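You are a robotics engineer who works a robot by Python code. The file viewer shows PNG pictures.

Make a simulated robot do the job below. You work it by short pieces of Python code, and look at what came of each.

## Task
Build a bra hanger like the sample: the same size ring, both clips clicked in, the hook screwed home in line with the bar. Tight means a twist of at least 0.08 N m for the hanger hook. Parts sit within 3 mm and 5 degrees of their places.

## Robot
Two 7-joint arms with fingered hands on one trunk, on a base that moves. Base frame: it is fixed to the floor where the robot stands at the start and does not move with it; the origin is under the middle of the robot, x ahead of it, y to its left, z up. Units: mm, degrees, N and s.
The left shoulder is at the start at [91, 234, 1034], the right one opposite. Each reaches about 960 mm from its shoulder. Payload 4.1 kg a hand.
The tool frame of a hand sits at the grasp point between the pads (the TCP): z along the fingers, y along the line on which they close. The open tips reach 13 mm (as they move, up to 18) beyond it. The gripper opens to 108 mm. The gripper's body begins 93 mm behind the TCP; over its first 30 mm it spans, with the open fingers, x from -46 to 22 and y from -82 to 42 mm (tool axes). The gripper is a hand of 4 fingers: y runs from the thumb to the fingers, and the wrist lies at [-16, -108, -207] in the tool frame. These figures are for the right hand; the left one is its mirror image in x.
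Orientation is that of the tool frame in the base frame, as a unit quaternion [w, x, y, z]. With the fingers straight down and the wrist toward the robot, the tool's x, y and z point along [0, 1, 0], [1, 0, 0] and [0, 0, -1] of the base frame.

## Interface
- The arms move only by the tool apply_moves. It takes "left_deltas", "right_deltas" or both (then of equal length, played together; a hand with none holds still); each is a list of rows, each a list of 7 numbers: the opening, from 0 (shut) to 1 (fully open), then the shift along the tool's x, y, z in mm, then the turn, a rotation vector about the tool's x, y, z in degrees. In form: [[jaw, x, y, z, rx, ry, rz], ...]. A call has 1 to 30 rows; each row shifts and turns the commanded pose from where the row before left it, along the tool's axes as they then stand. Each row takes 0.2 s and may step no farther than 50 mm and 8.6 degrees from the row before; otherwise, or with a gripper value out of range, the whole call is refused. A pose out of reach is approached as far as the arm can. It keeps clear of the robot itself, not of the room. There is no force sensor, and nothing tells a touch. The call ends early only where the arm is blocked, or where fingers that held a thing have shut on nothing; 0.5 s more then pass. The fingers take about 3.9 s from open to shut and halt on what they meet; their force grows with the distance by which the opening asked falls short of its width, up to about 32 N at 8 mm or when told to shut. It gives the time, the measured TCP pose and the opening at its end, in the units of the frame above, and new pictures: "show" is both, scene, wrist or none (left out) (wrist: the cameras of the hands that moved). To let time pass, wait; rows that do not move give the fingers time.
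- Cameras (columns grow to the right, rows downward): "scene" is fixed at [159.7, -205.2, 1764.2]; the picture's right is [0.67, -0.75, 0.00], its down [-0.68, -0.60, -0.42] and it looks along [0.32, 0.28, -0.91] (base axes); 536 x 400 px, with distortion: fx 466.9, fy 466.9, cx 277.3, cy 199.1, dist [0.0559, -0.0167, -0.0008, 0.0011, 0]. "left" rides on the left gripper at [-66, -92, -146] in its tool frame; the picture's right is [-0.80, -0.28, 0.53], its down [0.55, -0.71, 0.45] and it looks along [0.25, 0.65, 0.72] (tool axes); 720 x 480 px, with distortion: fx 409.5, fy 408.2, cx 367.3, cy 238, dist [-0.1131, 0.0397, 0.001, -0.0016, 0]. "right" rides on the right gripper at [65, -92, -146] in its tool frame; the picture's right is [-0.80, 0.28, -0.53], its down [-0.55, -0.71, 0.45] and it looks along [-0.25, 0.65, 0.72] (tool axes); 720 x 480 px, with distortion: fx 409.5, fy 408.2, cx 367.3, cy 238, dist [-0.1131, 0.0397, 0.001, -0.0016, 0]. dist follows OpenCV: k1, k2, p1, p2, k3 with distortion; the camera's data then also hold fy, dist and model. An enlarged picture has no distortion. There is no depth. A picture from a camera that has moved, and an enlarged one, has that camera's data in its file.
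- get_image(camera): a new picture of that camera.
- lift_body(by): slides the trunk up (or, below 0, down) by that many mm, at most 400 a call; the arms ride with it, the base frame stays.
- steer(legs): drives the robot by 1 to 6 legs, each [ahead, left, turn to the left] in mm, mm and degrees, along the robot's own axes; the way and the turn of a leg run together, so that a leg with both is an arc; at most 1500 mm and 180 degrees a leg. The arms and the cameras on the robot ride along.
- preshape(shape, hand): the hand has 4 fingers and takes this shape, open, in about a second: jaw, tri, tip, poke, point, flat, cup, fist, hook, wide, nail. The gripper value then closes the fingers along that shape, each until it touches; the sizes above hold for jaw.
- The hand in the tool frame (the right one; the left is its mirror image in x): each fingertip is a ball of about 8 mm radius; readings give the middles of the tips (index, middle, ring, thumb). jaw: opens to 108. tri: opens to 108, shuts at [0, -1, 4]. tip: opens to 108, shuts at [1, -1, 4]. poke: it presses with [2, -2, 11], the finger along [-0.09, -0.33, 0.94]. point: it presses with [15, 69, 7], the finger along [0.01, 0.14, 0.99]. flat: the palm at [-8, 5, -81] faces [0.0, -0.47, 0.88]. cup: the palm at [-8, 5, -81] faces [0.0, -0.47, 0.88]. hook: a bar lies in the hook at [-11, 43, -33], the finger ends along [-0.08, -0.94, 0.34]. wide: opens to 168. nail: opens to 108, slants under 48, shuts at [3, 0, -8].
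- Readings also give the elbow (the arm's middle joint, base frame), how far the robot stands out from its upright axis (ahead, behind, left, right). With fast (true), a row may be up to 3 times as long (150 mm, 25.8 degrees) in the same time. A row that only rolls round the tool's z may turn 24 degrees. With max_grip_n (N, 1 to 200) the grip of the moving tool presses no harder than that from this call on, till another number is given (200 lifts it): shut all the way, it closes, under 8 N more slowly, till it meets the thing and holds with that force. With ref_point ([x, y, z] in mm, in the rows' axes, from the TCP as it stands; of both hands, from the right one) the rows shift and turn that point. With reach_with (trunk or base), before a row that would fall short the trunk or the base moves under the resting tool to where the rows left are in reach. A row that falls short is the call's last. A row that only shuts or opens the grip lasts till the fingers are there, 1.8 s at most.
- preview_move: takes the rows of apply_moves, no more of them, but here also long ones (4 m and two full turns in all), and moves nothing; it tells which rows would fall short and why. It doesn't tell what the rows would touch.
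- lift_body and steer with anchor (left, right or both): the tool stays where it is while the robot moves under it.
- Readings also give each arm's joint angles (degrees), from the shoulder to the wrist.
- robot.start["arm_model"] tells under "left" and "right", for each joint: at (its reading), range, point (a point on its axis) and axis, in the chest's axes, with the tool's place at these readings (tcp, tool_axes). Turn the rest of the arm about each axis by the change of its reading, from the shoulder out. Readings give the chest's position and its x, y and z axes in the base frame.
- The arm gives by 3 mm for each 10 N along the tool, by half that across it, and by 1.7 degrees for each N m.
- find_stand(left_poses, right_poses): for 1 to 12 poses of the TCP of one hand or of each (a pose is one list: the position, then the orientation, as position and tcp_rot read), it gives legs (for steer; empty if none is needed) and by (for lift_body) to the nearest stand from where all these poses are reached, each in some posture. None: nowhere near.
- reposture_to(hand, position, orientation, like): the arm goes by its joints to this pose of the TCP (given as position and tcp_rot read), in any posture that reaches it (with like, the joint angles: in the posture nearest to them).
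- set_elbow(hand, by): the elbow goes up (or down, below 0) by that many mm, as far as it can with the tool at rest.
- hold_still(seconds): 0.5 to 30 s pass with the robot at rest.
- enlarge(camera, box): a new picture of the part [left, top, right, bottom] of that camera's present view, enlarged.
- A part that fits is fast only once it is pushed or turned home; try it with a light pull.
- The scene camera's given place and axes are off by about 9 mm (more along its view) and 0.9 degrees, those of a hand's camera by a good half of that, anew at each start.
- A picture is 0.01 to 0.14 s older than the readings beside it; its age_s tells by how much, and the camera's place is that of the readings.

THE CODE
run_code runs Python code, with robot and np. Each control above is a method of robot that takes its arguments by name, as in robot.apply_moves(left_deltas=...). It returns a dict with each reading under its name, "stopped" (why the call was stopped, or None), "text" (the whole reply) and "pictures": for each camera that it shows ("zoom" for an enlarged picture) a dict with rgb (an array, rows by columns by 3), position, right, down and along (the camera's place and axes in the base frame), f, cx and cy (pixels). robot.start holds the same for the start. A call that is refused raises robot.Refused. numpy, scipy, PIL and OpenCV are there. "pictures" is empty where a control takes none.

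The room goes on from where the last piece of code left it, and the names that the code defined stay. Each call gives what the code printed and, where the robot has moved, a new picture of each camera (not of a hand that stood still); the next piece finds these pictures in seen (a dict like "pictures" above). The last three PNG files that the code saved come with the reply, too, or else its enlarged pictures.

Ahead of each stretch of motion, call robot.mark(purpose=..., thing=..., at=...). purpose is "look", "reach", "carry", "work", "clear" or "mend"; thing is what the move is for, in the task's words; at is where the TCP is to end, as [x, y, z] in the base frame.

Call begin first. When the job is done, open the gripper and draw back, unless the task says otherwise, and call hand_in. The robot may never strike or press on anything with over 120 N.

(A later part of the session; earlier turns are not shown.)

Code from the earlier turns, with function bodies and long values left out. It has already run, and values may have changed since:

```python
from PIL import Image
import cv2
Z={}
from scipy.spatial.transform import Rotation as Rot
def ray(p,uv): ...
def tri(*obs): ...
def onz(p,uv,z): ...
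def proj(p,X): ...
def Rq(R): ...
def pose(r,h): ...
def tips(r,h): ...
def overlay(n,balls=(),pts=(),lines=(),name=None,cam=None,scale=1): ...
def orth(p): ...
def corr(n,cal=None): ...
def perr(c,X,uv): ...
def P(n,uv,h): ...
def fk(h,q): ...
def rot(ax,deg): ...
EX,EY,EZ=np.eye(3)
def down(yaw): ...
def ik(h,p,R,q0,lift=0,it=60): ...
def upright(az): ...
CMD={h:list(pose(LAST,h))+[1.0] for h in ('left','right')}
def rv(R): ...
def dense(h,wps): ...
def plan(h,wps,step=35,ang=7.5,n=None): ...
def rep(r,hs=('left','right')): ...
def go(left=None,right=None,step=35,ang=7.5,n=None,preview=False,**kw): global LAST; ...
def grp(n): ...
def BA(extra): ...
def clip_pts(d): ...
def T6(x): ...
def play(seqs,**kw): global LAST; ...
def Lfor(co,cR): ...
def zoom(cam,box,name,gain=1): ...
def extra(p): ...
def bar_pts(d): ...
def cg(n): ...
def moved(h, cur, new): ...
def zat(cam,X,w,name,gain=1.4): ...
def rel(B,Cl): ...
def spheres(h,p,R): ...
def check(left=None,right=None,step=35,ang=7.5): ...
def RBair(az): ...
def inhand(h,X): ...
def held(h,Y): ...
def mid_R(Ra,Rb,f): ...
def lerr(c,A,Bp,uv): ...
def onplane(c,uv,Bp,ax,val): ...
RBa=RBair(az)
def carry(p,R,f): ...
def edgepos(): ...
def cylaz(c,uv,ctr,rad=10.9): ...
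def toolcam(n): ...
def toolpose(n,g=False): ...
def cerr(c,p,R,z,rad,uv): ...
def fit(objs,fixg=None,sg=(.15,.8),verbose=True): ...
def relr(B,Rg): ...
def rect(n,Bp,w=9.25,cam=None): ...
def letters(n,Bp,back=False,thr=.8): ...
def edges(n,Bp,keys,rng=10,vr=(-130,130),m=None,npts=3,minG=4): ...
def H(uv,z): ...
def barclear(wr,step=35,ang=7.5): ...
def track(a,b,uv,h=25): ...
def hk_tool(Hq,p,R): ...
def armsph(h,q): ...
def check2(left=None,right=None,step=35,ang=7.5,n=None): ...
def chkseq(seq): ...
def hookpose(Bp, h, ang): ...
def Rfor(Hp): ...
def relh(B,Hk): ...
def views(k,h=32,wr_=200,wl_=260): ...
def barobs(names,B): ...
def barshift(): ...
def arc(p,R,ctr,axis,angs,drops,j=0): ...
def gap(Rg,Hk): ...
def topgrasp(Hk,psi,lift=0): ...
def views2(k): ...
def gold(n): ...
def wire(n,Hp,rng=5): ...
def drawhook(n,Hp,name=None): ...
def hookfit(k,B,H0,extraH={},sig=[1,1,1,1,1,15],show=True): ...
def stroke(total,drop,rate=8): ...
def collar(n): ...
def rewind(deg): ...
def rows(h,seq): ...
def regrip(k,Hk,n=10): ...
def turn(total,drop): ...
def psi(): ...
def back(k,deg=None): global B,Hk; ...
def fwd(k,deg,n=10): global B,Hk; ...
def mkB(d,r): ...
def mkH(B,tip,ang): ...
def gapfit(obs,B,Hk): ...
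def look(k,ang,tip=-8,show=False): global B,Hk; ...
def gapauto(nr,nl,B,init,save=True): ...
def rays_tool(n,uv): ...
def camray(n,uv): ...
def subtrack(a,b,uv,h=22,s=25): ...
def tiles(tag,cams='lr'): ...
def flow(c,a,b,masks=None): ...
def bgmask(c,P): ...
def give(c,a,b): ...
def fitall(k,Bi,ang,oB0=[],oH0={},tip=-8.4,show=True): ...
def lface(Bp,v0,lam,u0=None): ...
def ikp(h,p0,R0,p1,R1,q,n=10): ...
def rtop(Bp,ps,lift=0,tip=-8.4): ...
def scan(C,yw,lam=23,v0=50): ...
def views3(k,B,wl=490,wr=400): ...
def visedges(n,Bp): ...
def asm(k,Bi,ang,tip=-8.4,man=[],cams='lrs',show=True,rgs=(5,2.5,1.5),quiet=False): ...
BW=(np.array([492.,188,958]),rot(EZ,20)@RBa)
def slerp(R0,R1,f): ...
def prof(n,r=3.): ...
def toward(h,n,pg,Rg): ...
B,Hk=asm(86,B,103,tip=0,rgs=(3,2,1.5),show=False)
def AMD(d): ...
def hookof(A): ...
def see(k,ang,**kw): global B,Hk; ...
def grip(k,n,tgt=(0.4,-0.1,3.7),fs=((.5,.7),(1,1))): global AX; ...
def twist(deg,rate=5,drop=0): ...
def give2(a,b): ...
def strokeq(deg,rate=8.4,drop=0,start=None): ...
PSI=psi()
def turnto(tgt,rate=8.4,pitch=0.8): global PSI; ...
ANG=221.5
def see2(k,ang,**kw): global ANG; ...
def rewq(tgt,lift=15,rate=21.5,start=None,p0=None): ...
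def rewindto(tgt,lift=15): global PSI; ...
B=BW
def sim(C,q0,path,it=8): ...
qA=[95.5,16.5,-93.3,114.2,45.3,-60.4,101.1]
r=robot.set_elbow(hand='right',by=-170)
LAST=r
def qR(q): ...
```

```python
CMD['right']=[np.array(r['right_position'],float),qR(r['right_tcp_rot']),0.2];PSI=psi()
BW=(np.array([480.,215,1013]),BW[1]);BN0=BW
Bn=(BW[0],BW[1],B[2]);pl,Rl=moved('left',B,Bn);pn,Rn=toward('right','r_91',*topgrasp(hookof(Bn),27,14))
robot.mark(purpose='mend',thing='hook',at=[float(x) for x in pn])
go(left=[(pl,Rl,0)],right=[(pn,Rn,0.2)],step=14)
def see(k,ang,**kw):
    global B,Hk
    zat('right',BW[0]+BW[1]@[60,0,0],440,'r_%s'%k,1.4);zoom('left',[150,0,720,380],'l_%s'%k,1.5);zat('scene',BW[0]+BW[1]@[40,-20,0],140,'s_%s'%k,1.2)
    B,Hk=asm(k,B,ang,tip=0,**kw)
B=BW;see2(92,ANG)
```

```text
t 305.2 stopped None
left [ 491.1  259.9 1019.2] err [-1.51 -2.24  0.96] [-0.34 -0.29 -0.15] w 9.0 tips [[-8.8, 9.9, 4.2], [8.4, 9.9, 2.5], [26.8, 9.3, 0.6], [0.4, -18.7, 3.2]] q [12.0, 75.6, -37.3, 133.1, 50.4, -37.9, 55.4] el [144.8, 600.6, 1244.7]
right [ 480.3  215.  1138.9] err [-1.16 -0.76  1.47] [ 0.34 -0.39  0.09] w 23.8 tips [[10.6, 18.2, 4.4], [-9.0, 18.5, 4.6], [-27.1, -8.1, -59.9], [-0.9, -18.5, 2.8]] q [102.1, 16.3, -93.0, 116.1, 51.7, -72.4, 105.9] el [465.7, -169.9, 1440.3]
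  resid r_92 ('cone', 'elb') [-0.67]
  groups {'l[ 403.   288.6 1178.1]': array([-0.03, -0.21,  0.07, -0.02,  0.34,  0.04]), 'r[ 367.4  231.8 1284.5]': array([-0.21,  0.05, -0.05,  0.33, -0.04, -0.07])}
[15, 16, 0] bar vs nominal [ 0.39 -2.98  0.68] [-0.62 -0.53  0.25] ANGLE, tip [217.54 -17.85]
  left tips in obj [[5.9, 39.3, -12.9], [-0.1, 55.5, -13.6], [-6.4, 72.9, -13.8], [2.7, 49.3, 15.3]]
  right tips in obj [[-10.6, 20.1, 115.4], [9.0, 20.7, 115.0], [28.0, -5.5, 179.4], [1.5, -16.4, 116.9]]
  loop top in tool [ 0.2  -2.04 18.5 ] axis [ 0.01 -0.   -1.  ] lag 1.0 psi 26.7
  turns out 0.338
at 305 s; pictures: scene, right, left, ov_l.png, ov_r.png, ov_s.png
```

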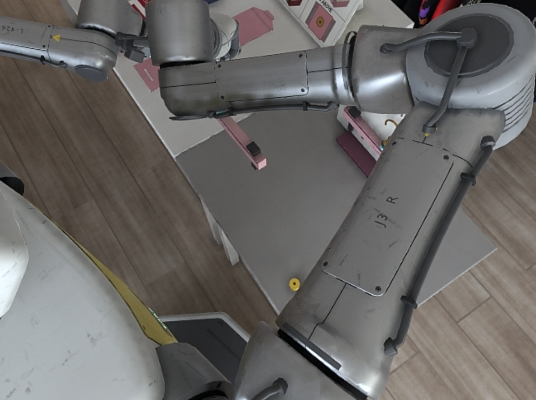

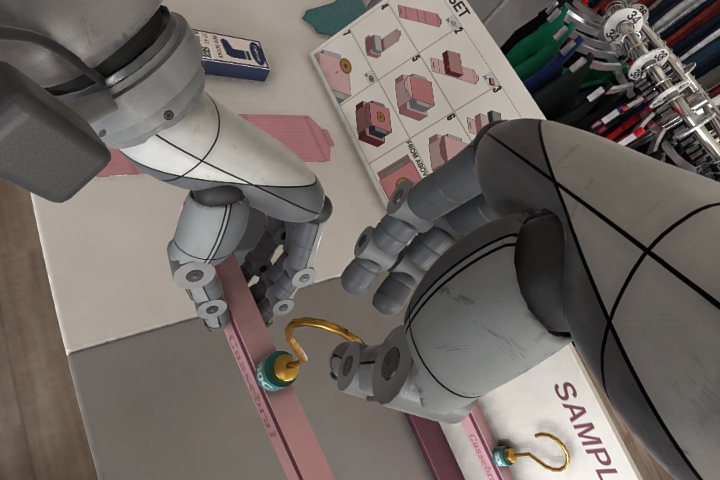

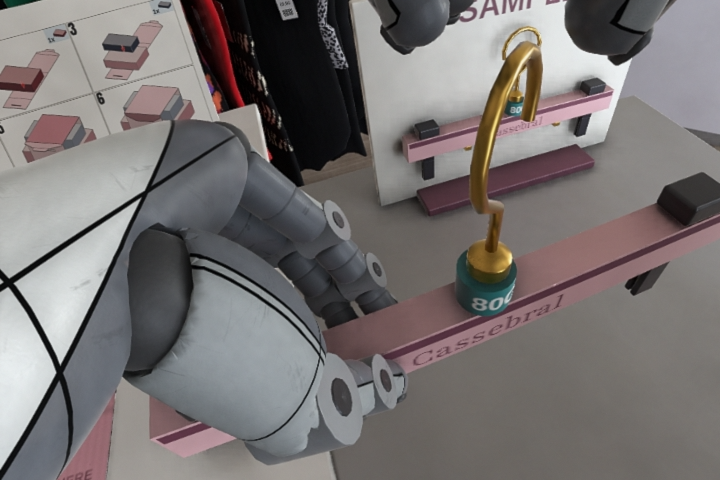

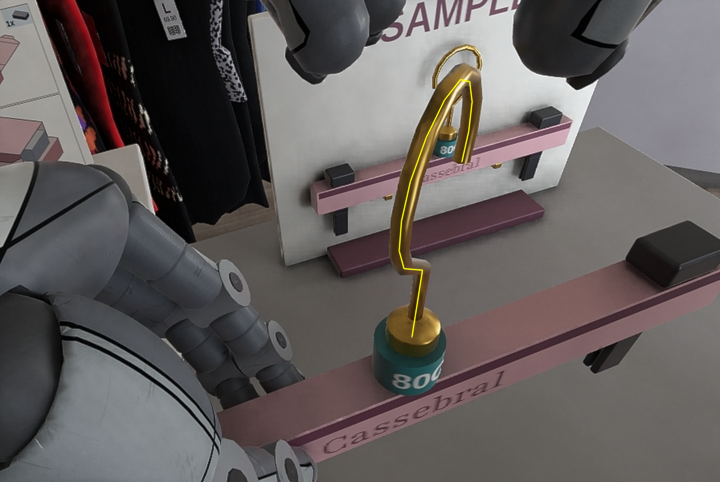

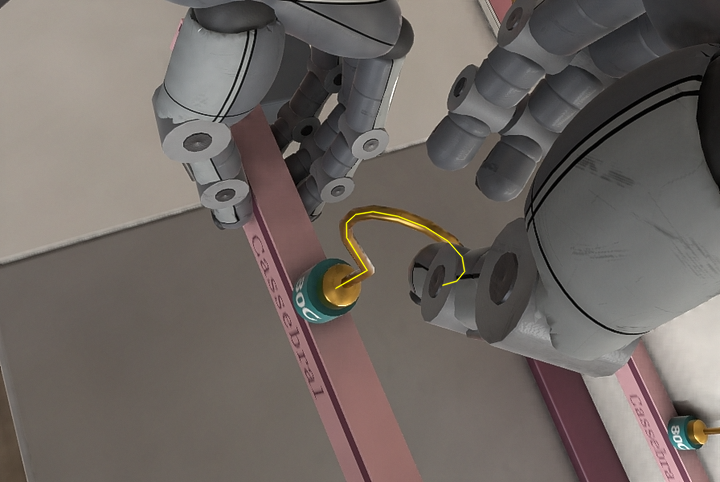

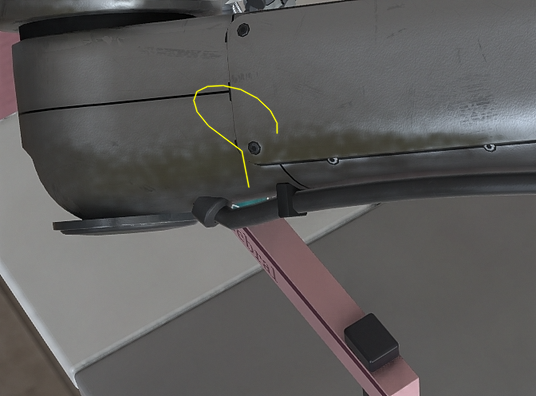

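```python
FS=((.2,.5),(.55,.9),(.86,1),(1,1))
grip(92,9,(0.4,-0.1,4.8),FS)
d=turnto(190)
see2(93,ANG-d-3)
```

```text
grip [-0.2  -1.94 13.7 ] 1.0
t 308.2 stopped None
right [ 477.9  214.4 1125. ] err [-1.9  -0.3   1.27] [ 0.21 -0.18 -0.28] w 6.4 tips [[8.2, 4.6, 3.1], [-10.1, 5.2, 3.4], [-26.7, -6.7, -67.0], [1.4, -12.5, 2.9]] q [100.9, 15.3, -93.9, 115.9, 50.4, -73.4, 107.7] el [467.7, -168.3, 1431.8]
t 313.1 stopped None
right [ 477.3  216.3 1126.6] err [-1.31  1.14  2.5 ] [ 0.73  0.09 -0.43] w 2.5 tips [[8.4, 4.2, 3.3], [-10.4, 4.0, 3.9], [-27.1, -5.4, -70.9], [-0.5, -11.5, 2.6]] q [99.3, -2.1, -75.9, 59.4, 130.1, -98.3, -107.9] el [435.1, -63.1, 1389.0]
  resid s_93 ('cone', 'elb') [0.55]
  groups {'l[ 403.6  289.3 1176.7]': array([-0.42,  0.02,  0.06, -2.16,  0.93, -0.9 ]), 'r[ 578.9  166.7 1271.7]': array([ 0.  , -0.19, -0.06,  0.17, -0.49, -0.22])}
[14, 14, 5] bar vs nominal [0.25 0.55 1.73] [0.53 0.62 1.36] ANGLE, tip [376.95 -17.88]
  left tips in obj [[5.3, 38.6, -13.3], [-2.0, 57.8, -13.8], [-6.4, 72.3, -15.0], [1.5, 48.8, 14.3]]
  right tips in obj [[-8.5, 6.6, 103.5], [10.3, 7.5, 103.4], [25.3, 0.5, 178.8], [1.3, -8.5, 104.7]]
  loop top in tool [ 0.35 -2.87  5.92] axis [-0.03 -0.02 -1.  ] lag 3.3 psi -170.0
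  turns out 0.78
at 313 s; pictures: scene, right, ov_l.png, ov_r.png, ov_s.png
```

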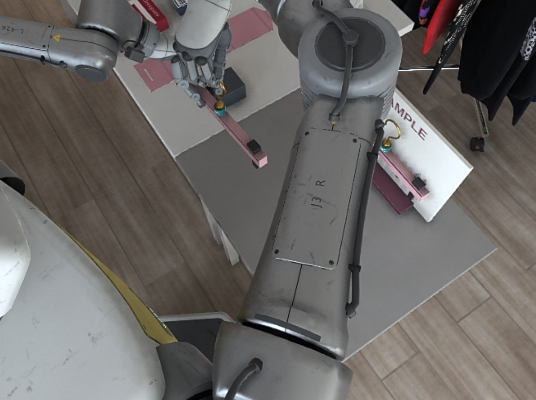

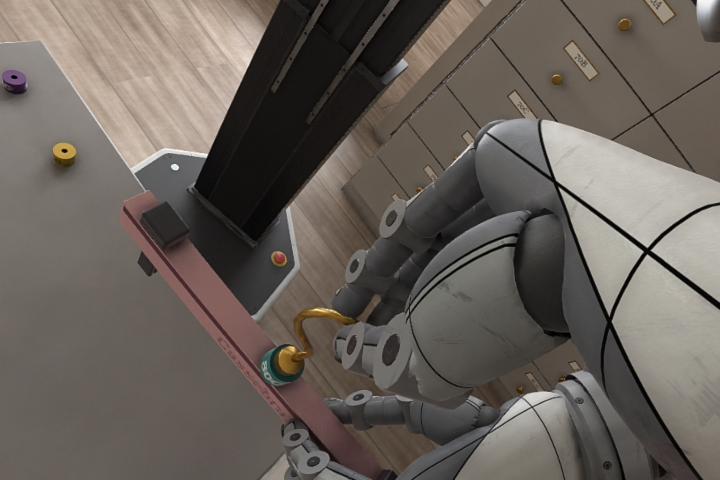

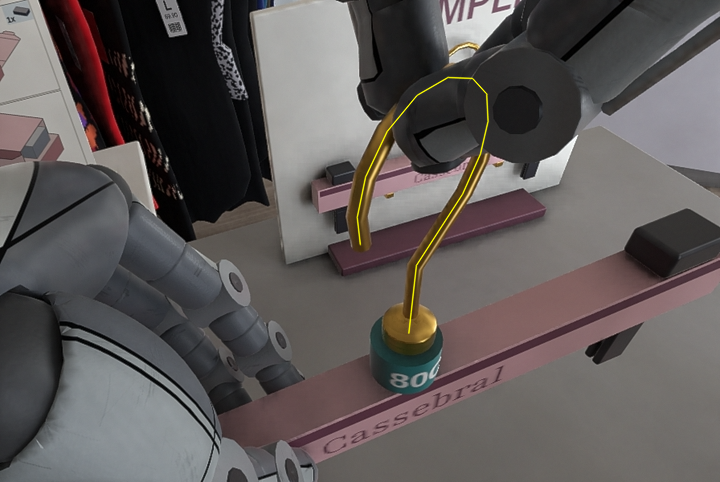

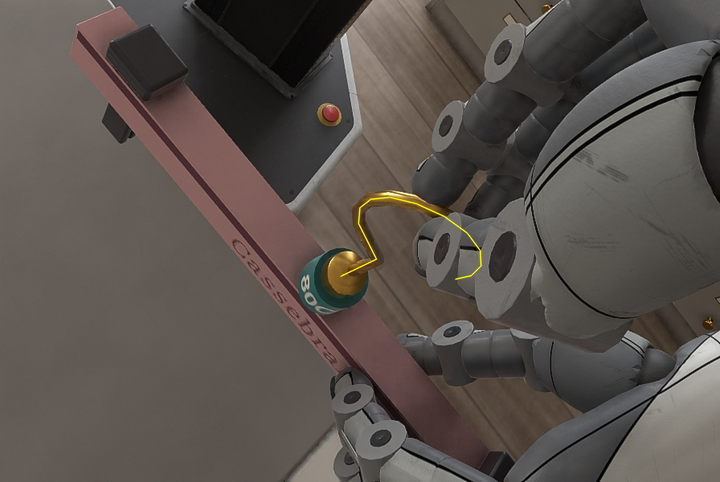

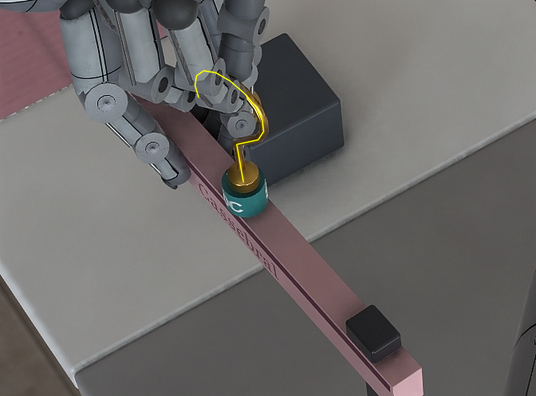

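```python
K=[94]
def ok(ang,tol=12):
    assert abs(ANG-ang)<tol and np.abs(BW[1].T@(B[0]-BW[0])).max()<7 and np.abs(rv(BW[1].T@B[1])).max()<5,'check'
def seeok(ang,**kw):
    global B
    B=BW;see2(K[0],ang,quiet=True,**kw);K[0]+=1;ok(ang)
def hookpsi(near):
    o=Hk[1][:,1];a=np.degrees(np.arctan2(o[1],o[0]));return near+(a-near+90)%180-90
def cycle(start,end,n=9):
    rewindto(hookpsi(start),14);seeok(ANG,show=False)
    grip(K[0]-1,n,(0.4,-0.6,4.5),FS);d=turnto(end);seeok(ANG-d+3*np.sign(d))
for i in range(2): cycle(7,190)
```

```text
t 317.8 stopped None
right [ 477.   217.6 1137.9] err [-1.62  2.44 -0.2 ] [ 0.17  0.12 -0.1 ] w 24.0 tips [[9.3, 17.9, 5.7], [-9.9, 17.8, 5.1], [-26.9, -7.6, -60.4], [-1.7, -18.5, 3.6]] q [105.8, 10.9, -92.5, 113.2, 60.4, -83.5, 124.0] el [454.1, -130.8, 1452.8]
  rate 21.5
[18, 15, 2] bar vs nominal [-1.87 -1.3   3.23] [-1.23 -0.1  -2.49] ANGLE, tip [377.14 -34.83]
  left tips in obj [[6.9, 38.0, -13.1], [-3.6, 57.5, -13.5], [-8.4, 72.4, -14.6], [1.2, 48.5, 13.9]]
  right tips in obj [[16.7, -18.0, 115.4], [-2.5, -18.4, 116.8], [-17.6, 5.3, 183.4], [4.8, 18.1, 118.7]]
  loop top in tool [-6.31 -0.24 20.9 ] axis [-0.04 -0.02 -1.  ] lag 1.5 psi 6.3
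  turns out 0.781
grip [-6.71  0.36 16.4 ] 1.5
t 320.8 stopped None
right [ 478.2  209.2 1122. ] err [-1.5   0.67  0.3 ] [ 0.18 -0.05 -0.  ] w 4.2 tips [[8.1, 3.5, 3.7], [-10.1, 4.1, 3.7], [-27.0, -6.2, -66.0], [0.5, -7.7, 2.2]] q [104.3, 10.6, -94.1, 113.5, 58.7, -84.0, 126.0] el [456.9, -132.5, 1439.8]
t 326.4 stopped None
right [ 478.8  210.2 1124.4] err [0.19 1.01 2.29] [ 0.09  0.03 -0.34] w 0.0 tips [[9.1, 3.3, 4.2], [-8.7, 1.7, 3.5], [-26.8, -6.1, -66.6], [2.1, -6.1, 2.2]] q [96.4, -1.5, -72.5, 61.2, 126.1, -100.4, -105.7] el [440.8, -70.7, 1376.5]
[11, 2, 2] bar vs nominal [-12.3    0.77   8.67] [ 1.43  8.11 -0.52] ANGLE, tip [ 542.64 1342.86]
  left tips in obj [[7.7, 41.6, -13.6], [1.5, 56.3, -15.0], [-3.5, 71.9, -16.1], [2.9, 48.7, 13.4]]
  right tips in obj [[12.3, -9.2, 115.7], [-5.2, -12.9, 115.6], [-25.6, -20.6, 185.1], [2.9, -2.6, 118.5]]
  loop top in tool [-0.81 -7.15 19.67] axis [ 0.05 -0.13 -0.99] lag 17.0 psi -170.0
  turns out 1.241
Traceback (most recent call last):
  File "code188", line 12, in <module>
    for i in range(2): cycle(7,190)
                       ~~~~~^^^^^^^
  File "code188", line 11, in cycle
    grip(K[0]-1,n,(0.4,-0.6,4.5),FS);d=turnto(end);seeok(ANG-d+3*np.sign(d))
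                                                   ~~~~~^^^^^^^^^^^^^^^^^^^^
  File "code188", line 6, in seeok
    B=BW;see2(K[0],ang,quiet=True,**kw);K[0]+=1;ok(ang)
                                                ~~^^^^^
  File "code188", line 3, in ok
    assert abs(ANG-ang)<tol and np.abs(BW[1].T@(B[0]-BW[0])).max()<7 and np.abs(rv(BW[1].T@B[1])).max()<5,'check'
           ^^^^^^^^^^^^^^^^^^^^^^^^^^^^^^^^^^^^^^^^^^^^^^^^^^^^^^^^^^^^^^^^^^^^^^^^^^^^^^^^^^^^^^^^^^^^^^
AssertionError: check
at 326 s; pictures: scene, right, left, ov_l.png, ov_r.png, ov_s.png
```

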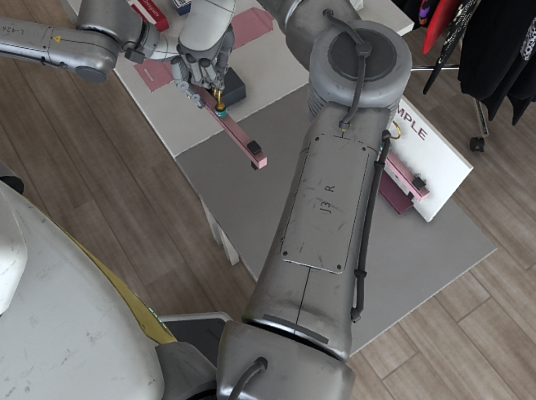

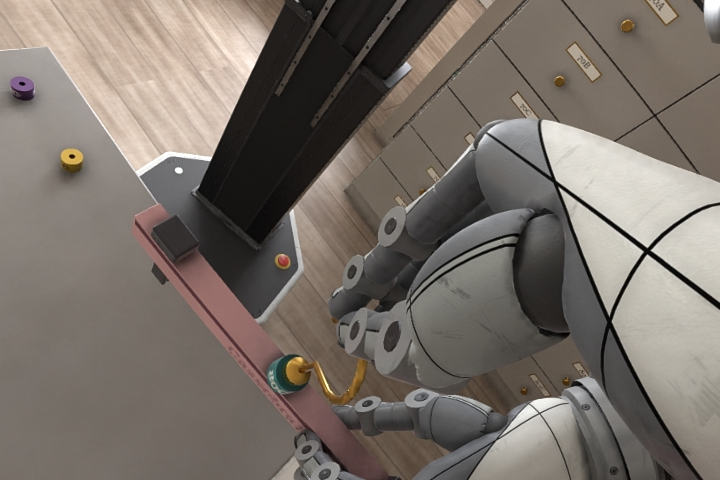

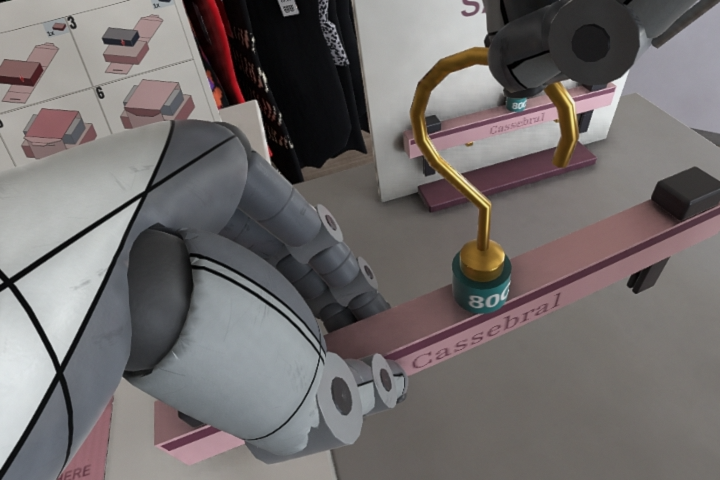

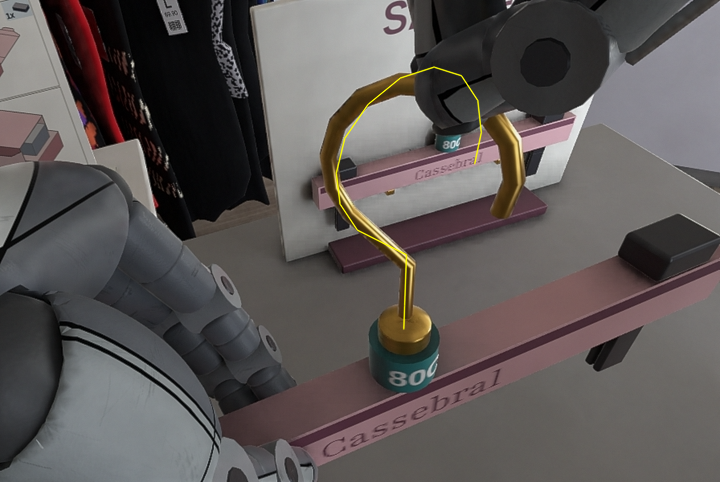

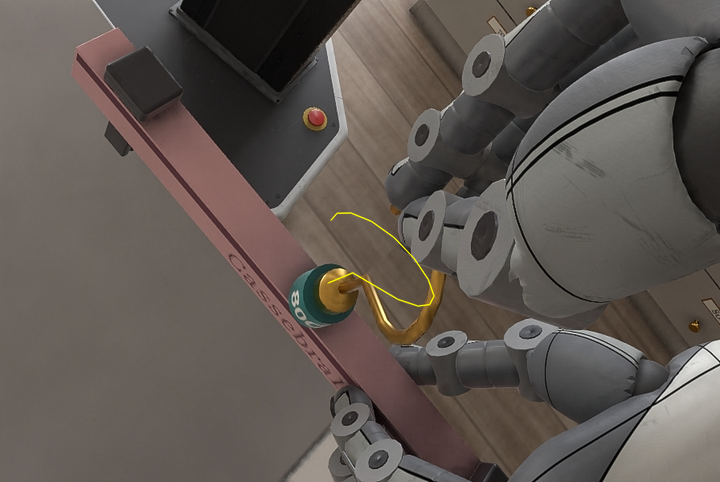

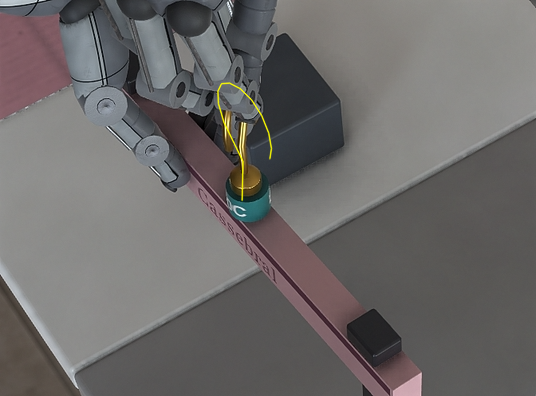

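```python
B=BW;see2(95,505);K[0]=96
print(LAST['left_fingertips'])
zoom('left',[400,0,660,170],'l_95z',1.7)
```

```text
resid l_95 ('k1', 'k2') [0.73]
  resid r_95 ('k1', 'k2') [-0.47]
  groups {'l[ 403.5  290.7 1174.8]': array([-0.58, -0.01, -0.07, -1.02,  0.61,  0.22]), 'r[ 580.2  161.4 1271.9]': array([-0.1 , -0.28,  0.09, -0.03, -1.25, -0.04])}
[18, 15, 4] bar vs nominal [-4.56  1.2   1.85] [0.58 3.38 1.8 ] ANGLE, tip [494.13  49.47]
  left tips in obj [[6.9, 41.0, -14.0], [1.2, 56.0, -14.7], [-3.3, 71.8, -15.1], [4.4, 47.7, 13.4]]
  right tips in obj [[17.3, 9.7, 106.4], [8.7, -6.0, 107.3], [-1.1, -20.7, 178.0], [6.0, 7.0, 109.1]]
  loop top in tool [-6.68 -8.24 10.3 ] axis [-0.01 -0.07 -1.  ] lag 66.1 psi -170.0
  turns out 1.106
[[-5.4, 10.7, 4.1], [10.6, 10.1, 3.1], [26.8, 9.3, 0.6], [-0.5, -17.2, 2.9]]
at 326 s; pictures: ov_r.png, ov_s.png, l_95z.png
```

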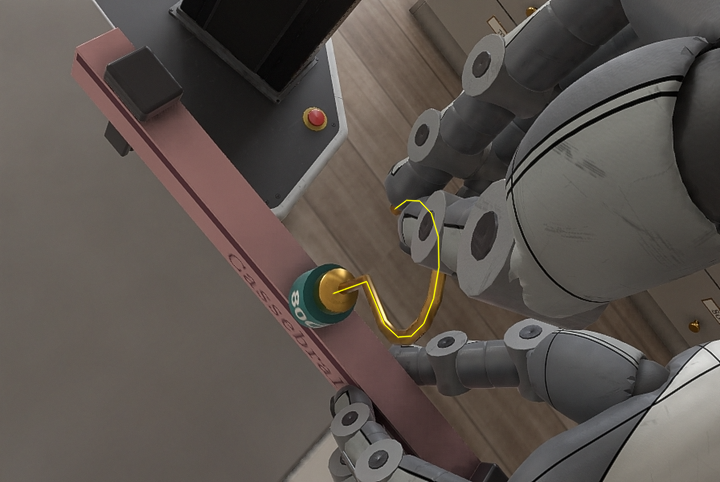

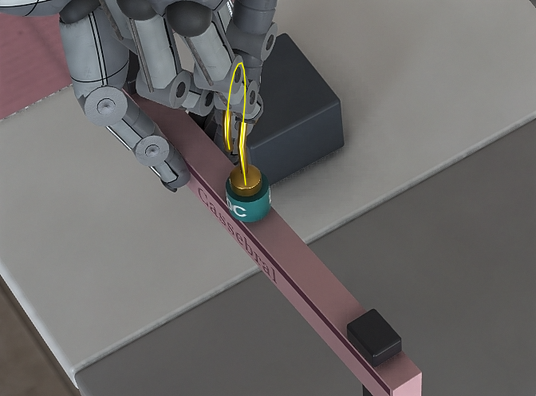

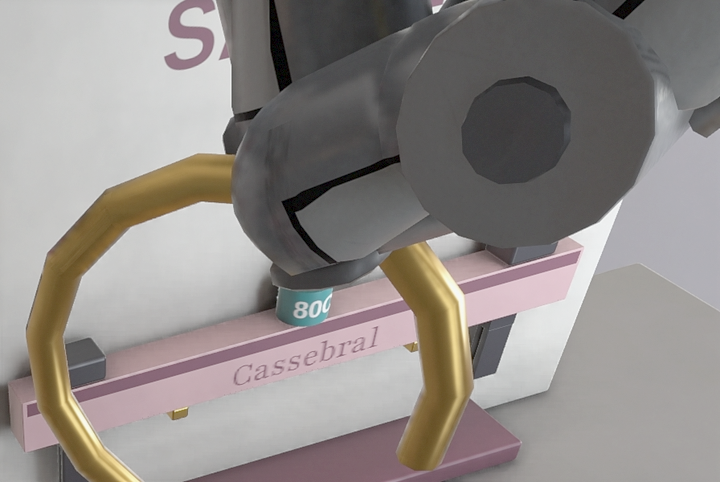

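```python
def rewq(tgt,lift=15,rate=21.5,shift=np.zeros(3)):
    deg=tgt-PSI;s=np.sign(deg)
    pr,Rr,_=CMD['right'];up=-Rr[:,2]
    sq=[(pr,Rr,0.2),(pr+.3*lift*up,Rr@rot(EZ,-1*s),0.2),(pr+.75*lift*up,Rr@rot(EZ,-6*s),0.2),(pr+lift*up,Rr@rot(EZ,-14*s),0.2)]
    n=int(np.ceil((abs(deg)-14)/rate+1.6));w=np.minimum(1,np.minimum((np.arange(n)+2)/3.,np.arange(n,0,-1)/3.5));f=np.cumsum(w)/w.sum()
    return sq+[(pr+lift*up,Rr@rot(EZ,-(14*s+x*(deg-14*s))),0.2) for x in f]
rewindto(-35,12)
B=BW;see2(96,494);K[0]=97
```

```text
t 331.1 stopped None
right [ 477.8  210.  1133.4] err [-0.82  0.81 -0.71] [ 0.22  0.05 -0.49] w 24.6 tips [[9.2, 18.7, 4.0], [-9.1, 18.8, 4.2], [-26.9, -7.3, -60.3], [-1.7, -18.6, 3.4]] q [109.6, 1.4, -89.9, 99.5, 83.2, -99.1, 154.0] el [428.0, -68.4, 1453.8]
  rate 21.5
  resid r_96 ('cone', 'elb') [-0.94]
  resid r_96 ('Lfb', 'Rfb') [2.64 3.   2.94]
  resid r_96 ('Lbt', 'Rbt') [-1.22 -1.01 -0.64]
  resid s_96 ('cone', 'elb') [0.55]
  groups {'l[ 405.   288.2 1177.5]': array([ 0.03, -0.08,  0.05,  0.34,  0.77,  0.79]), 'r[ 441.3  316.9 1280.2]': array([-0.21,  0.03, -0.08,  0.5 , -0.09, -0.61])}
[13, 10, 7] bar vs nominal [-4.53 -2.6   2.71] [-3.23  0.56 -2.48] ANGLE, tip [496.93  30.5 ]
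  left tips in obj [[11.1, 36.7, -13.2], [-0.2, 56.7, -13.8], [-7.5, 72.9, -13.4], [2.7, 48.6, 14.0]]
  right tips in obj [[-16.5, 11.4, 115.2], [0.4, 18.3, 115.7], [25.0, -1.2, 180.3], [7.5, -19.1, 115.5]]
  loop top in tool [-1.36  1.66 18.1 ] axis [-0.04  0.02 -1.  ] lag 22.0 psi -35.0
  turns out 1.114
at 331 s; pictures: scene, right, left, ov_l.png, ov_r.png, ov_s.png
```

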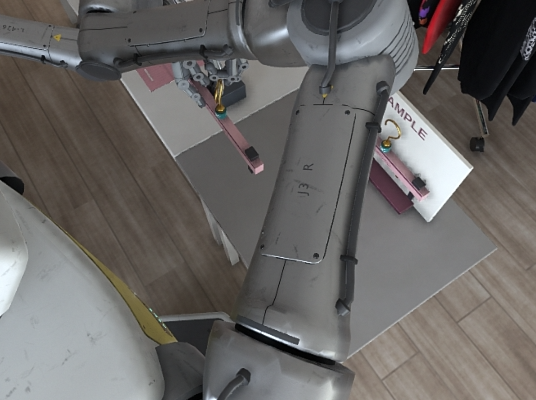

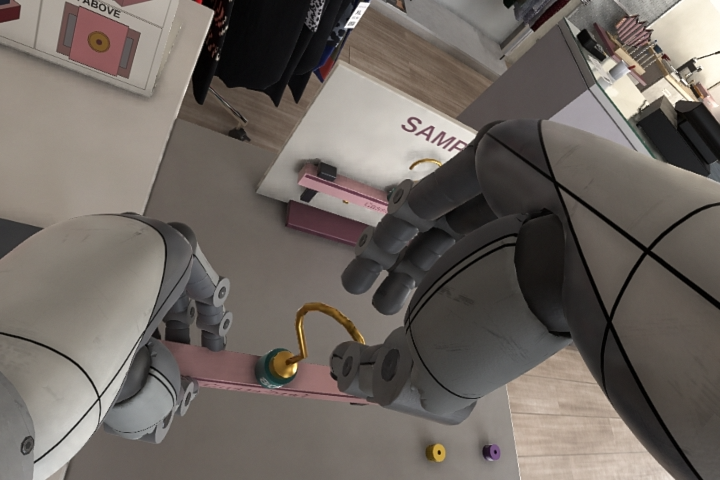

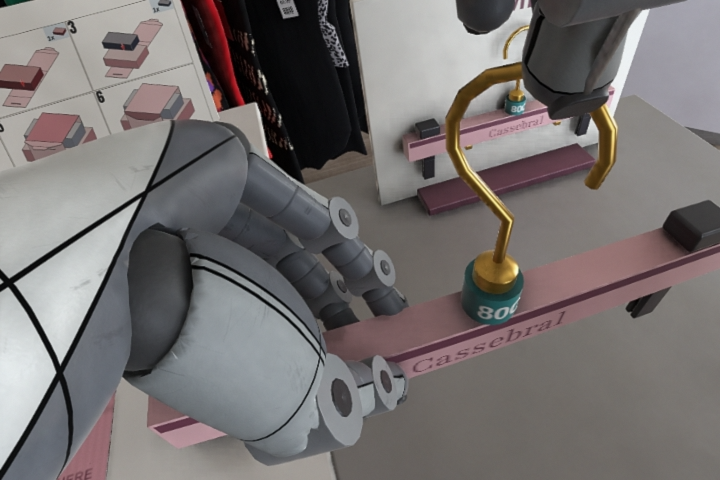

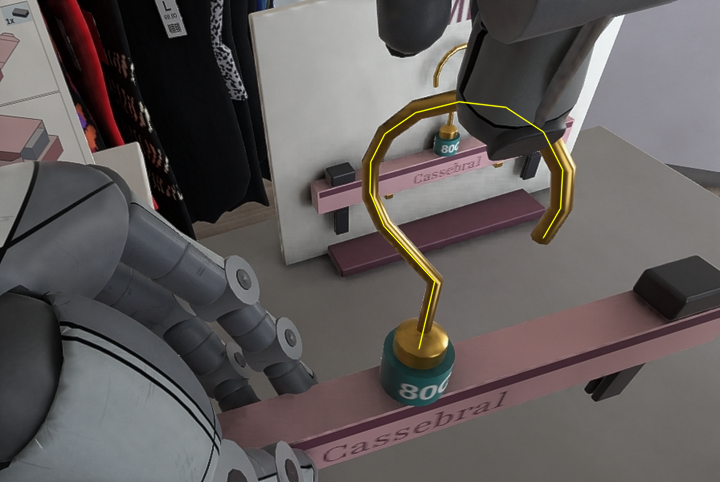

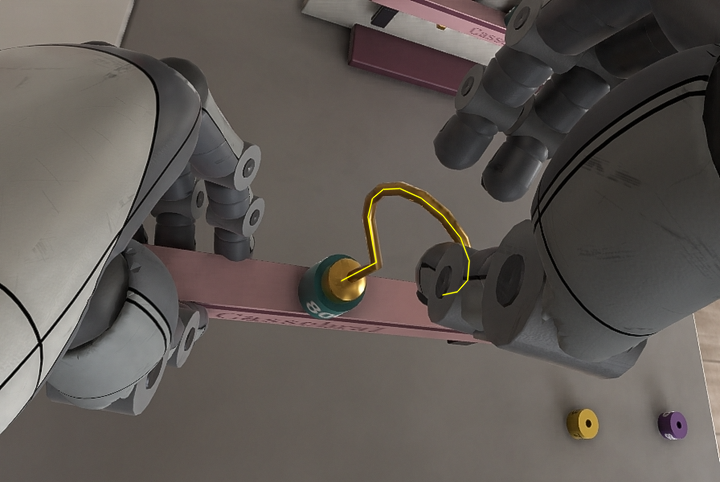

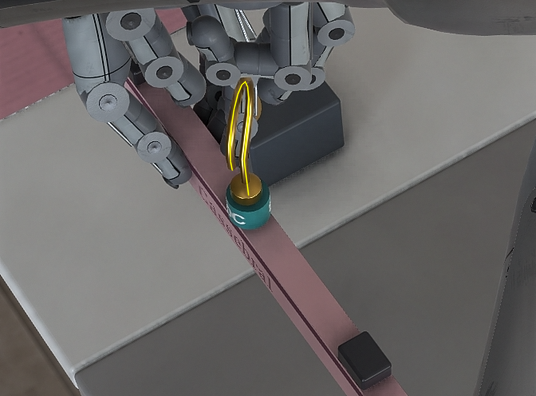

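```python
print(LAST['text'])
zoom('right',[140,290,320,410],'r_96z',1.7);zoom('left',[290,230,470,350],'l_96z',1.7)
ims=[cv2.putText((255*(Z['l_%d'%k]['rgb'][180:482,100:480]/255.)**(1/1.6)).astype(np.uint8).copy(),str(k),(10,30),0,1,(255,0,0),2) for k in (86,87,89,90,91,92,93,94,95,96)]
Image.fromarray(np.vstack([np.hstack(ims[j:j+5]) for j in (0,5)])).save('hist.png')
```

```text
time_s: 331.1
left_position: [492.0, 260.2, 1018.1]
left_tcp_rot: [0.143, 0.77, 0.596, -0.177]
left_width: 8.4
left_shape: jaw
left_fingertips: [[-13.3, 8.5, 2.4], [9.7, 8.9, 2.7], [27.4, 8.5, 1.4], [1.0, -18.8, 3.6]]
left_joint angles: [12.5, 75.7, -37.9, 133.0, 50.2, -38.0, 55.9]
left_elbow: [146.6, 602.2, 1249.7]
right_position: [477.8, 210.0, 1133.4]
right_tcp_rot: [-0.002, 0.889, 0.458, 0.0]
right_width: 24.6
right_shape: tri
right_fingertips: [[9.2, 18.7, 4.0], [-9.1, 18.8, 4.2], [-26.9, -7.3, -60.3], [-1.7, -18.6, 3.4]]
right_joint angles: [109.6, 1.4, -89.9, 99.5, 83.2, -99.1, 154.0]
right_elbow: [428.0, -68.4, 1453.8]
right joints allow a turn about the tool's z of: [10.0, -120.0]
trunk travel left (down, up): [-857.0, 83.0]
robot x, y, heading: [1.2, -3.6, -0.2]
stands out: [553.0, 289.0, 682.0, 315.0]
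chest position: [5.1, 3.7, 1350.6]
chest axes: [[1.0, 0.0, -0.0035], [0.0, 1.0, -0.0026], [0.0035, 0.0026, 1.0]]
at 331 s; pictures: r_96z.png, l_96z.png, hist.png
```

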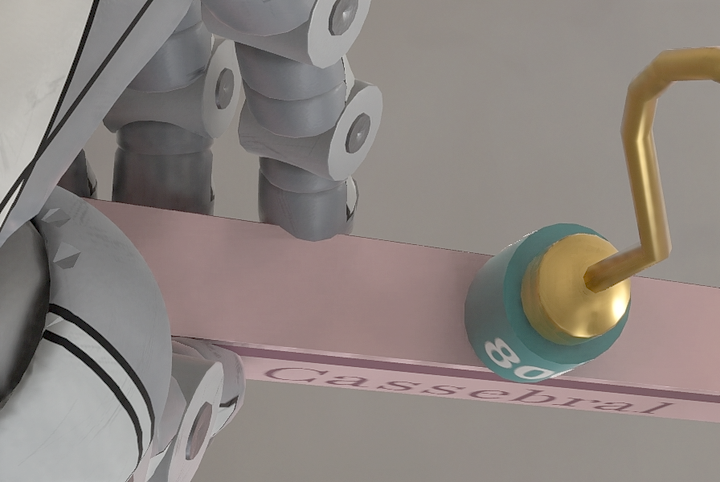

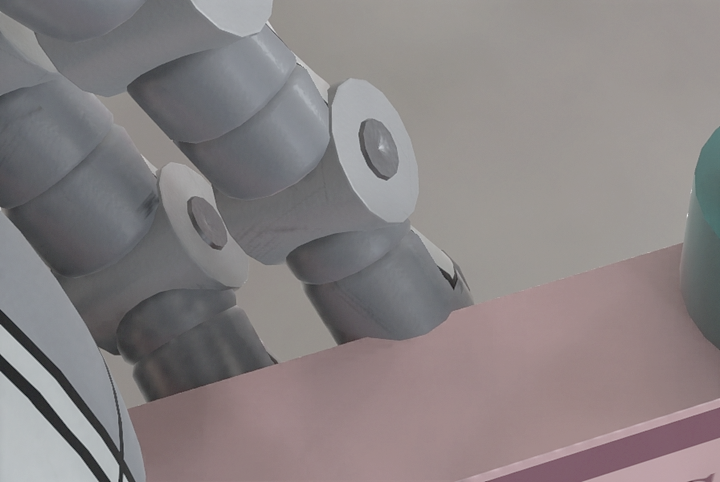

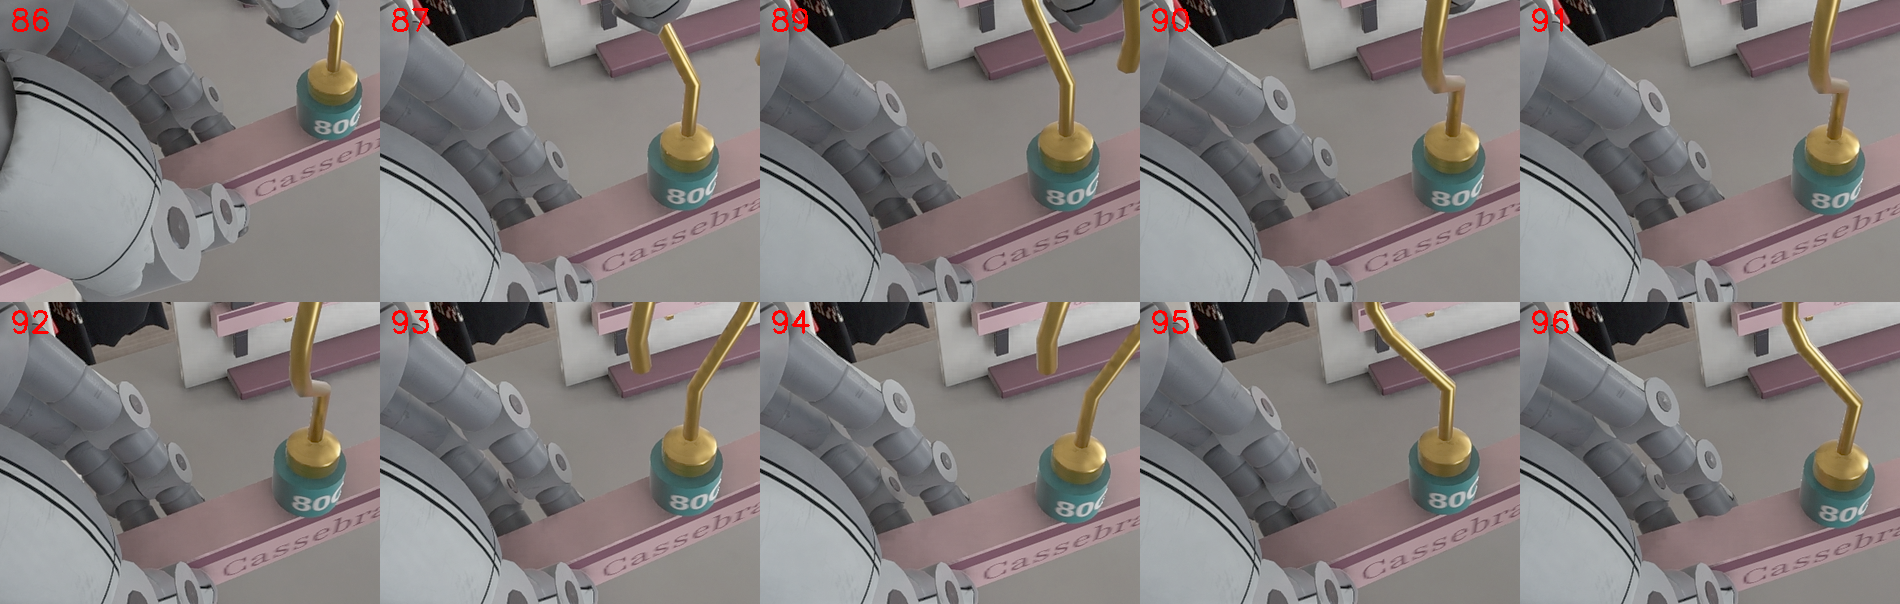

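```python
def grip(k,n,tgt=(0.6,0.5,-2.5),fs=FS,turn=True):
    global AX
    p,R=toolpose('r_%s'%k,True);d=R.T@(Hk[0]+Hk[1]@[0,0,101.2]-p)-tgt;o=R.T@Hk[1][:,0];a=np.degrees(np.arctan(o[1]/o[0]))*turn;print('grip',d,round(a,1))
    assert np.abs(d[:2]).max()<9 and -4<d[2]<27 and abs(a)<16
    pr,Rr,j=CMD['right'];pn=pr+Rr@d;Rn=Rr@rot(EZ,a);AX=np.array([tgt[0],tgt[1],0])
    return play({'right':[(pr+Rr@(d*[g,g,f]),Rr@rot(EZ,a*g),0.2) for f,g in fs]+[(pn,Rn,0)]},max_grip_n=n)
grip(96,13,(0.6,1.0,-3),turn=False)
LAST=robot.hold_still(seconds=0.5)
see2(97,505);K[0]=98;print(LAST['right_fingertips'],LAST['left_fingertips'])
```

```text
grip [-1.96  0.66 21.1 ] 0.0
t 333.9 stopped None
right [ 474.4  208.4 1111.5] err [-3.62  1.19 -1.51] [ 0.22  0.05 -0.08] w 1.5 tips [[9.5, 11.4, 4.0], [-9.7, 1.7, 3.1], [-27.7, -6.5, -60.9], [2.4, -5.0, 2.3]] q [107.9, 0.4, -91.7, 99.6, 81.5, -98.2, 155.0] el [431.7, -62.0, 1440.5]
  resid l_97 ('k10', 'end') [-0.5]
  resid l_97 ('Lbt', 'Rbt') [-0.52 -0.34 -0.06]
  resid r_97 ('cone', 'elb') [-0.67]
  resid r_97 ('Lfb', 'Rfb') [3.75 3.47 3.21]
  resid r_97 ('Lbt', 'Rbt') [-0.8  -0.63 -0.39]
  groups {'l[ 405.9  287.6 1178.1]': array([ 0.03, -0.09, -0.18, -0.33,  0.64, -0.89]), 'r[ 438.3  315.7 1258.9]': array([-0.22,  0.  ,  0.16, -0.17,  0.21, -0.17])}
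[17, 9, 2] bar vs nominal [-3.85 -2.4   4.55] [-4.25 -0.01 -3.7 ] ANGLE, tip [503.84 -40.07]
  left tips in obj [[12.3, 35.8, -13.4], [-0.7, 57.2, -14.0], [-7.2, 73.1, -13.2], [2.7, 48.6, 13.5]]
  right tips in obj [[-13.0, 6.1, 92.6], [8.1, 2.9, 94.3], [22.4, -2.9, 163.6], [-3.0, -5.3, 94.8]]
  loop top in tool [-2.09  0.81 -4.2 ] axis [-0.06  0.02 -1.  ] lag 16.3 psi -35.0
  turns out 1.133
[[9.2, 10.1, 3.9], [-10.2, 1.2, 3.2], [-26.6, -6.9, -65.4], [2.7, -3.6, 1.8]] [[-15.3, 7.9, 2.2], [9.7, 8.9, 2.7], [26.7, 8.5, 0.4], [1.0, -18.8, 3.6]]
at 334 s; pictures: scene, right, ov_l.png, ov_r.png, ov_s.png
```

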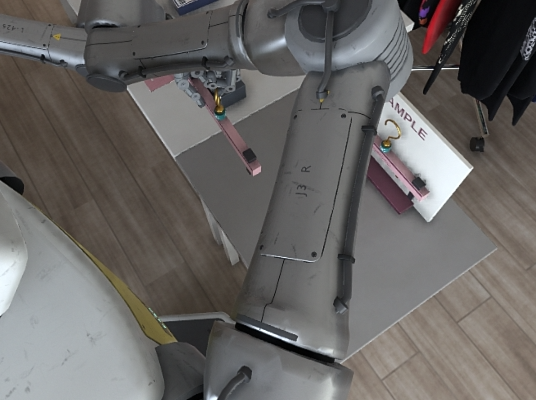

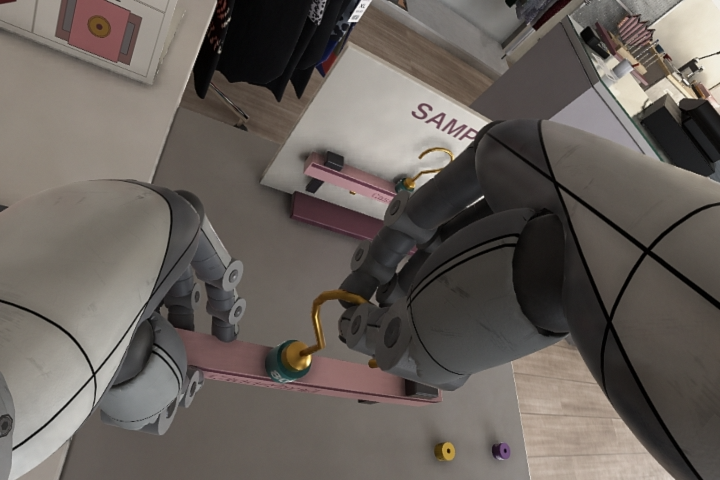

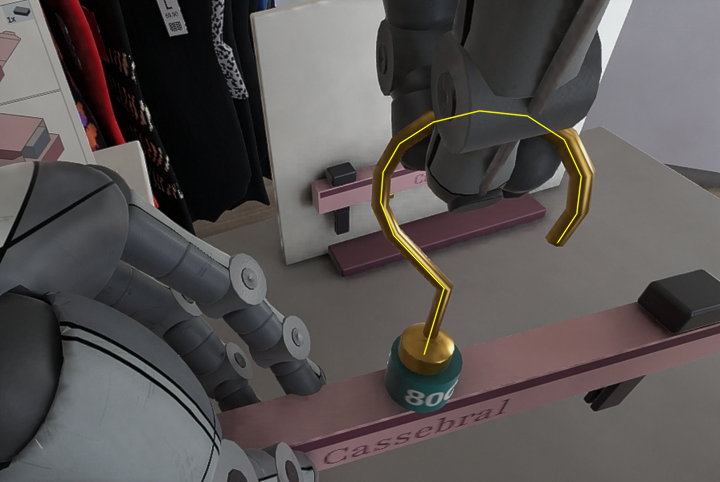

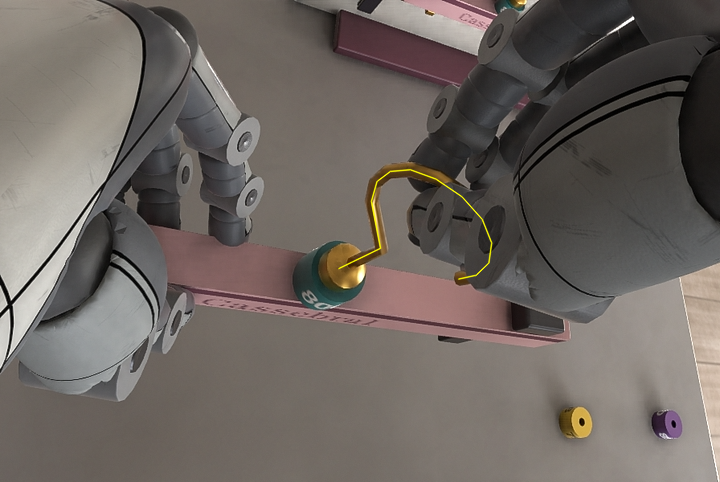

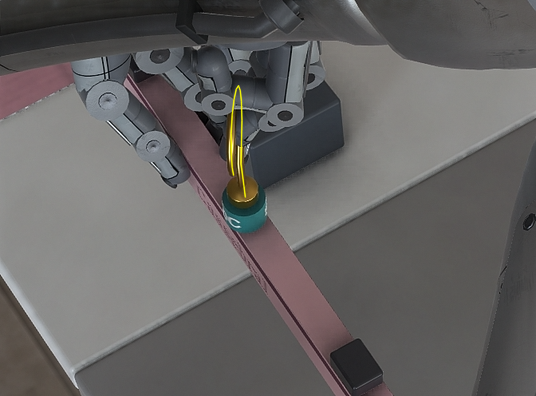

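```python
pr,Rr,_=CMD['right'];pl,Rl,_=CMD['left'];dR=BW[1]@[3,7,-3];pn,Rn=toward('left','l_97',*lface((BW[0]+BW[1]@[-1,0,0],BW[1]@rot(EX,-2)),48,21.5,2.6));print(BW[1].T@(pn-pl),rv(Rl.T@Rn))
robot.mark(purpose='mend',thing='bar',at=[float(x) for x in pn])
fs=[0,.3,.7,1]
r=play({'left':[(pl+f*(pn-pl),slerp(Rl,Rn,f),0.28) for f in fs],'right':[(pr+f*dR,Rr,0) for f in fs]})
B=BW;see2(98,504);K[0]=99
```

```text
[-4.21  1.43  2.66] [-0.05  4.92 -0.89]
t 336.7 stopped None
left [ 491.2  263.2 1014.1] err [ 0.92 -0.86  0.07] [-0.09 -0.18 -0.14] w 29.8 tips [[-9.1, 23.4, 5.6], [9.7, 22.4, 4.5], [26.8, 23.0, 0.4], [1.0, -24.0, 3.2]] q [12.2, 74.2, -38.1, 134.7, 43.5, -43.7, 58.6] el [145.3, 600.3, 1238.9]
right [ 481.   214.2 1114.4] err [-1.32  0.71 -1.61] [ 0.22  0.05 -0.08] w 0.0 tips [[7.9, 10.3, 2.5], [-10.2, 1.2, 3.2], [-28.1, -4.9, -70.6], [1.9, -0.5, 1.3]] q [108.1, -0.1, -91.4, 97.8, 81.6, -98.2, 153.7] el [428.5, -58.7, 1441.1]
  resid l_98 ('k1', 'k2') [0.52]
  resid r_98 ('cone', 'elb') [-0.59]
  resid r_98 ('Lfb', 'Rfb') [0.5  0.27 0.13]
  groups {'l[ 398.2  275.5 1173.5]': array([-0.15, -0.  , -0.1 , -1.07,  0.83,  0.04]), 'r[ 442.2  321.9 1261.4]': array([-0.03,  0.05,  0.11,  1.  ,  0.33, -0.08])}
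[17, 9, 7] bar vs nominal [1.48 1.17 5.58] [-0.18  3.3  -2.46] ANGLE, tip [507.84   8.02]
  left tips in obj [[-2.7, 36.4, -28.8], [-9.3, 54.1, -28.8], [-12.4, 71.4, -30.2], [-7.5, 48.3, 18.0]]
  right tips in obj [[-10.2, 6.3, 92.5], [9.1, -0.0, 91.4], [27.3, -8.6, 164.9], [-2.7, -3.6, 93.0]]
  loop top in tool [-1.38  3.21 -6.61] axis [-0.01  0.07 -1.  ] lag 8.3 psi -35.0
  turns out 1.144
at 337 s; pictures: scene, right, left, ov_l.png, ov_r.png, ov_s.png
```

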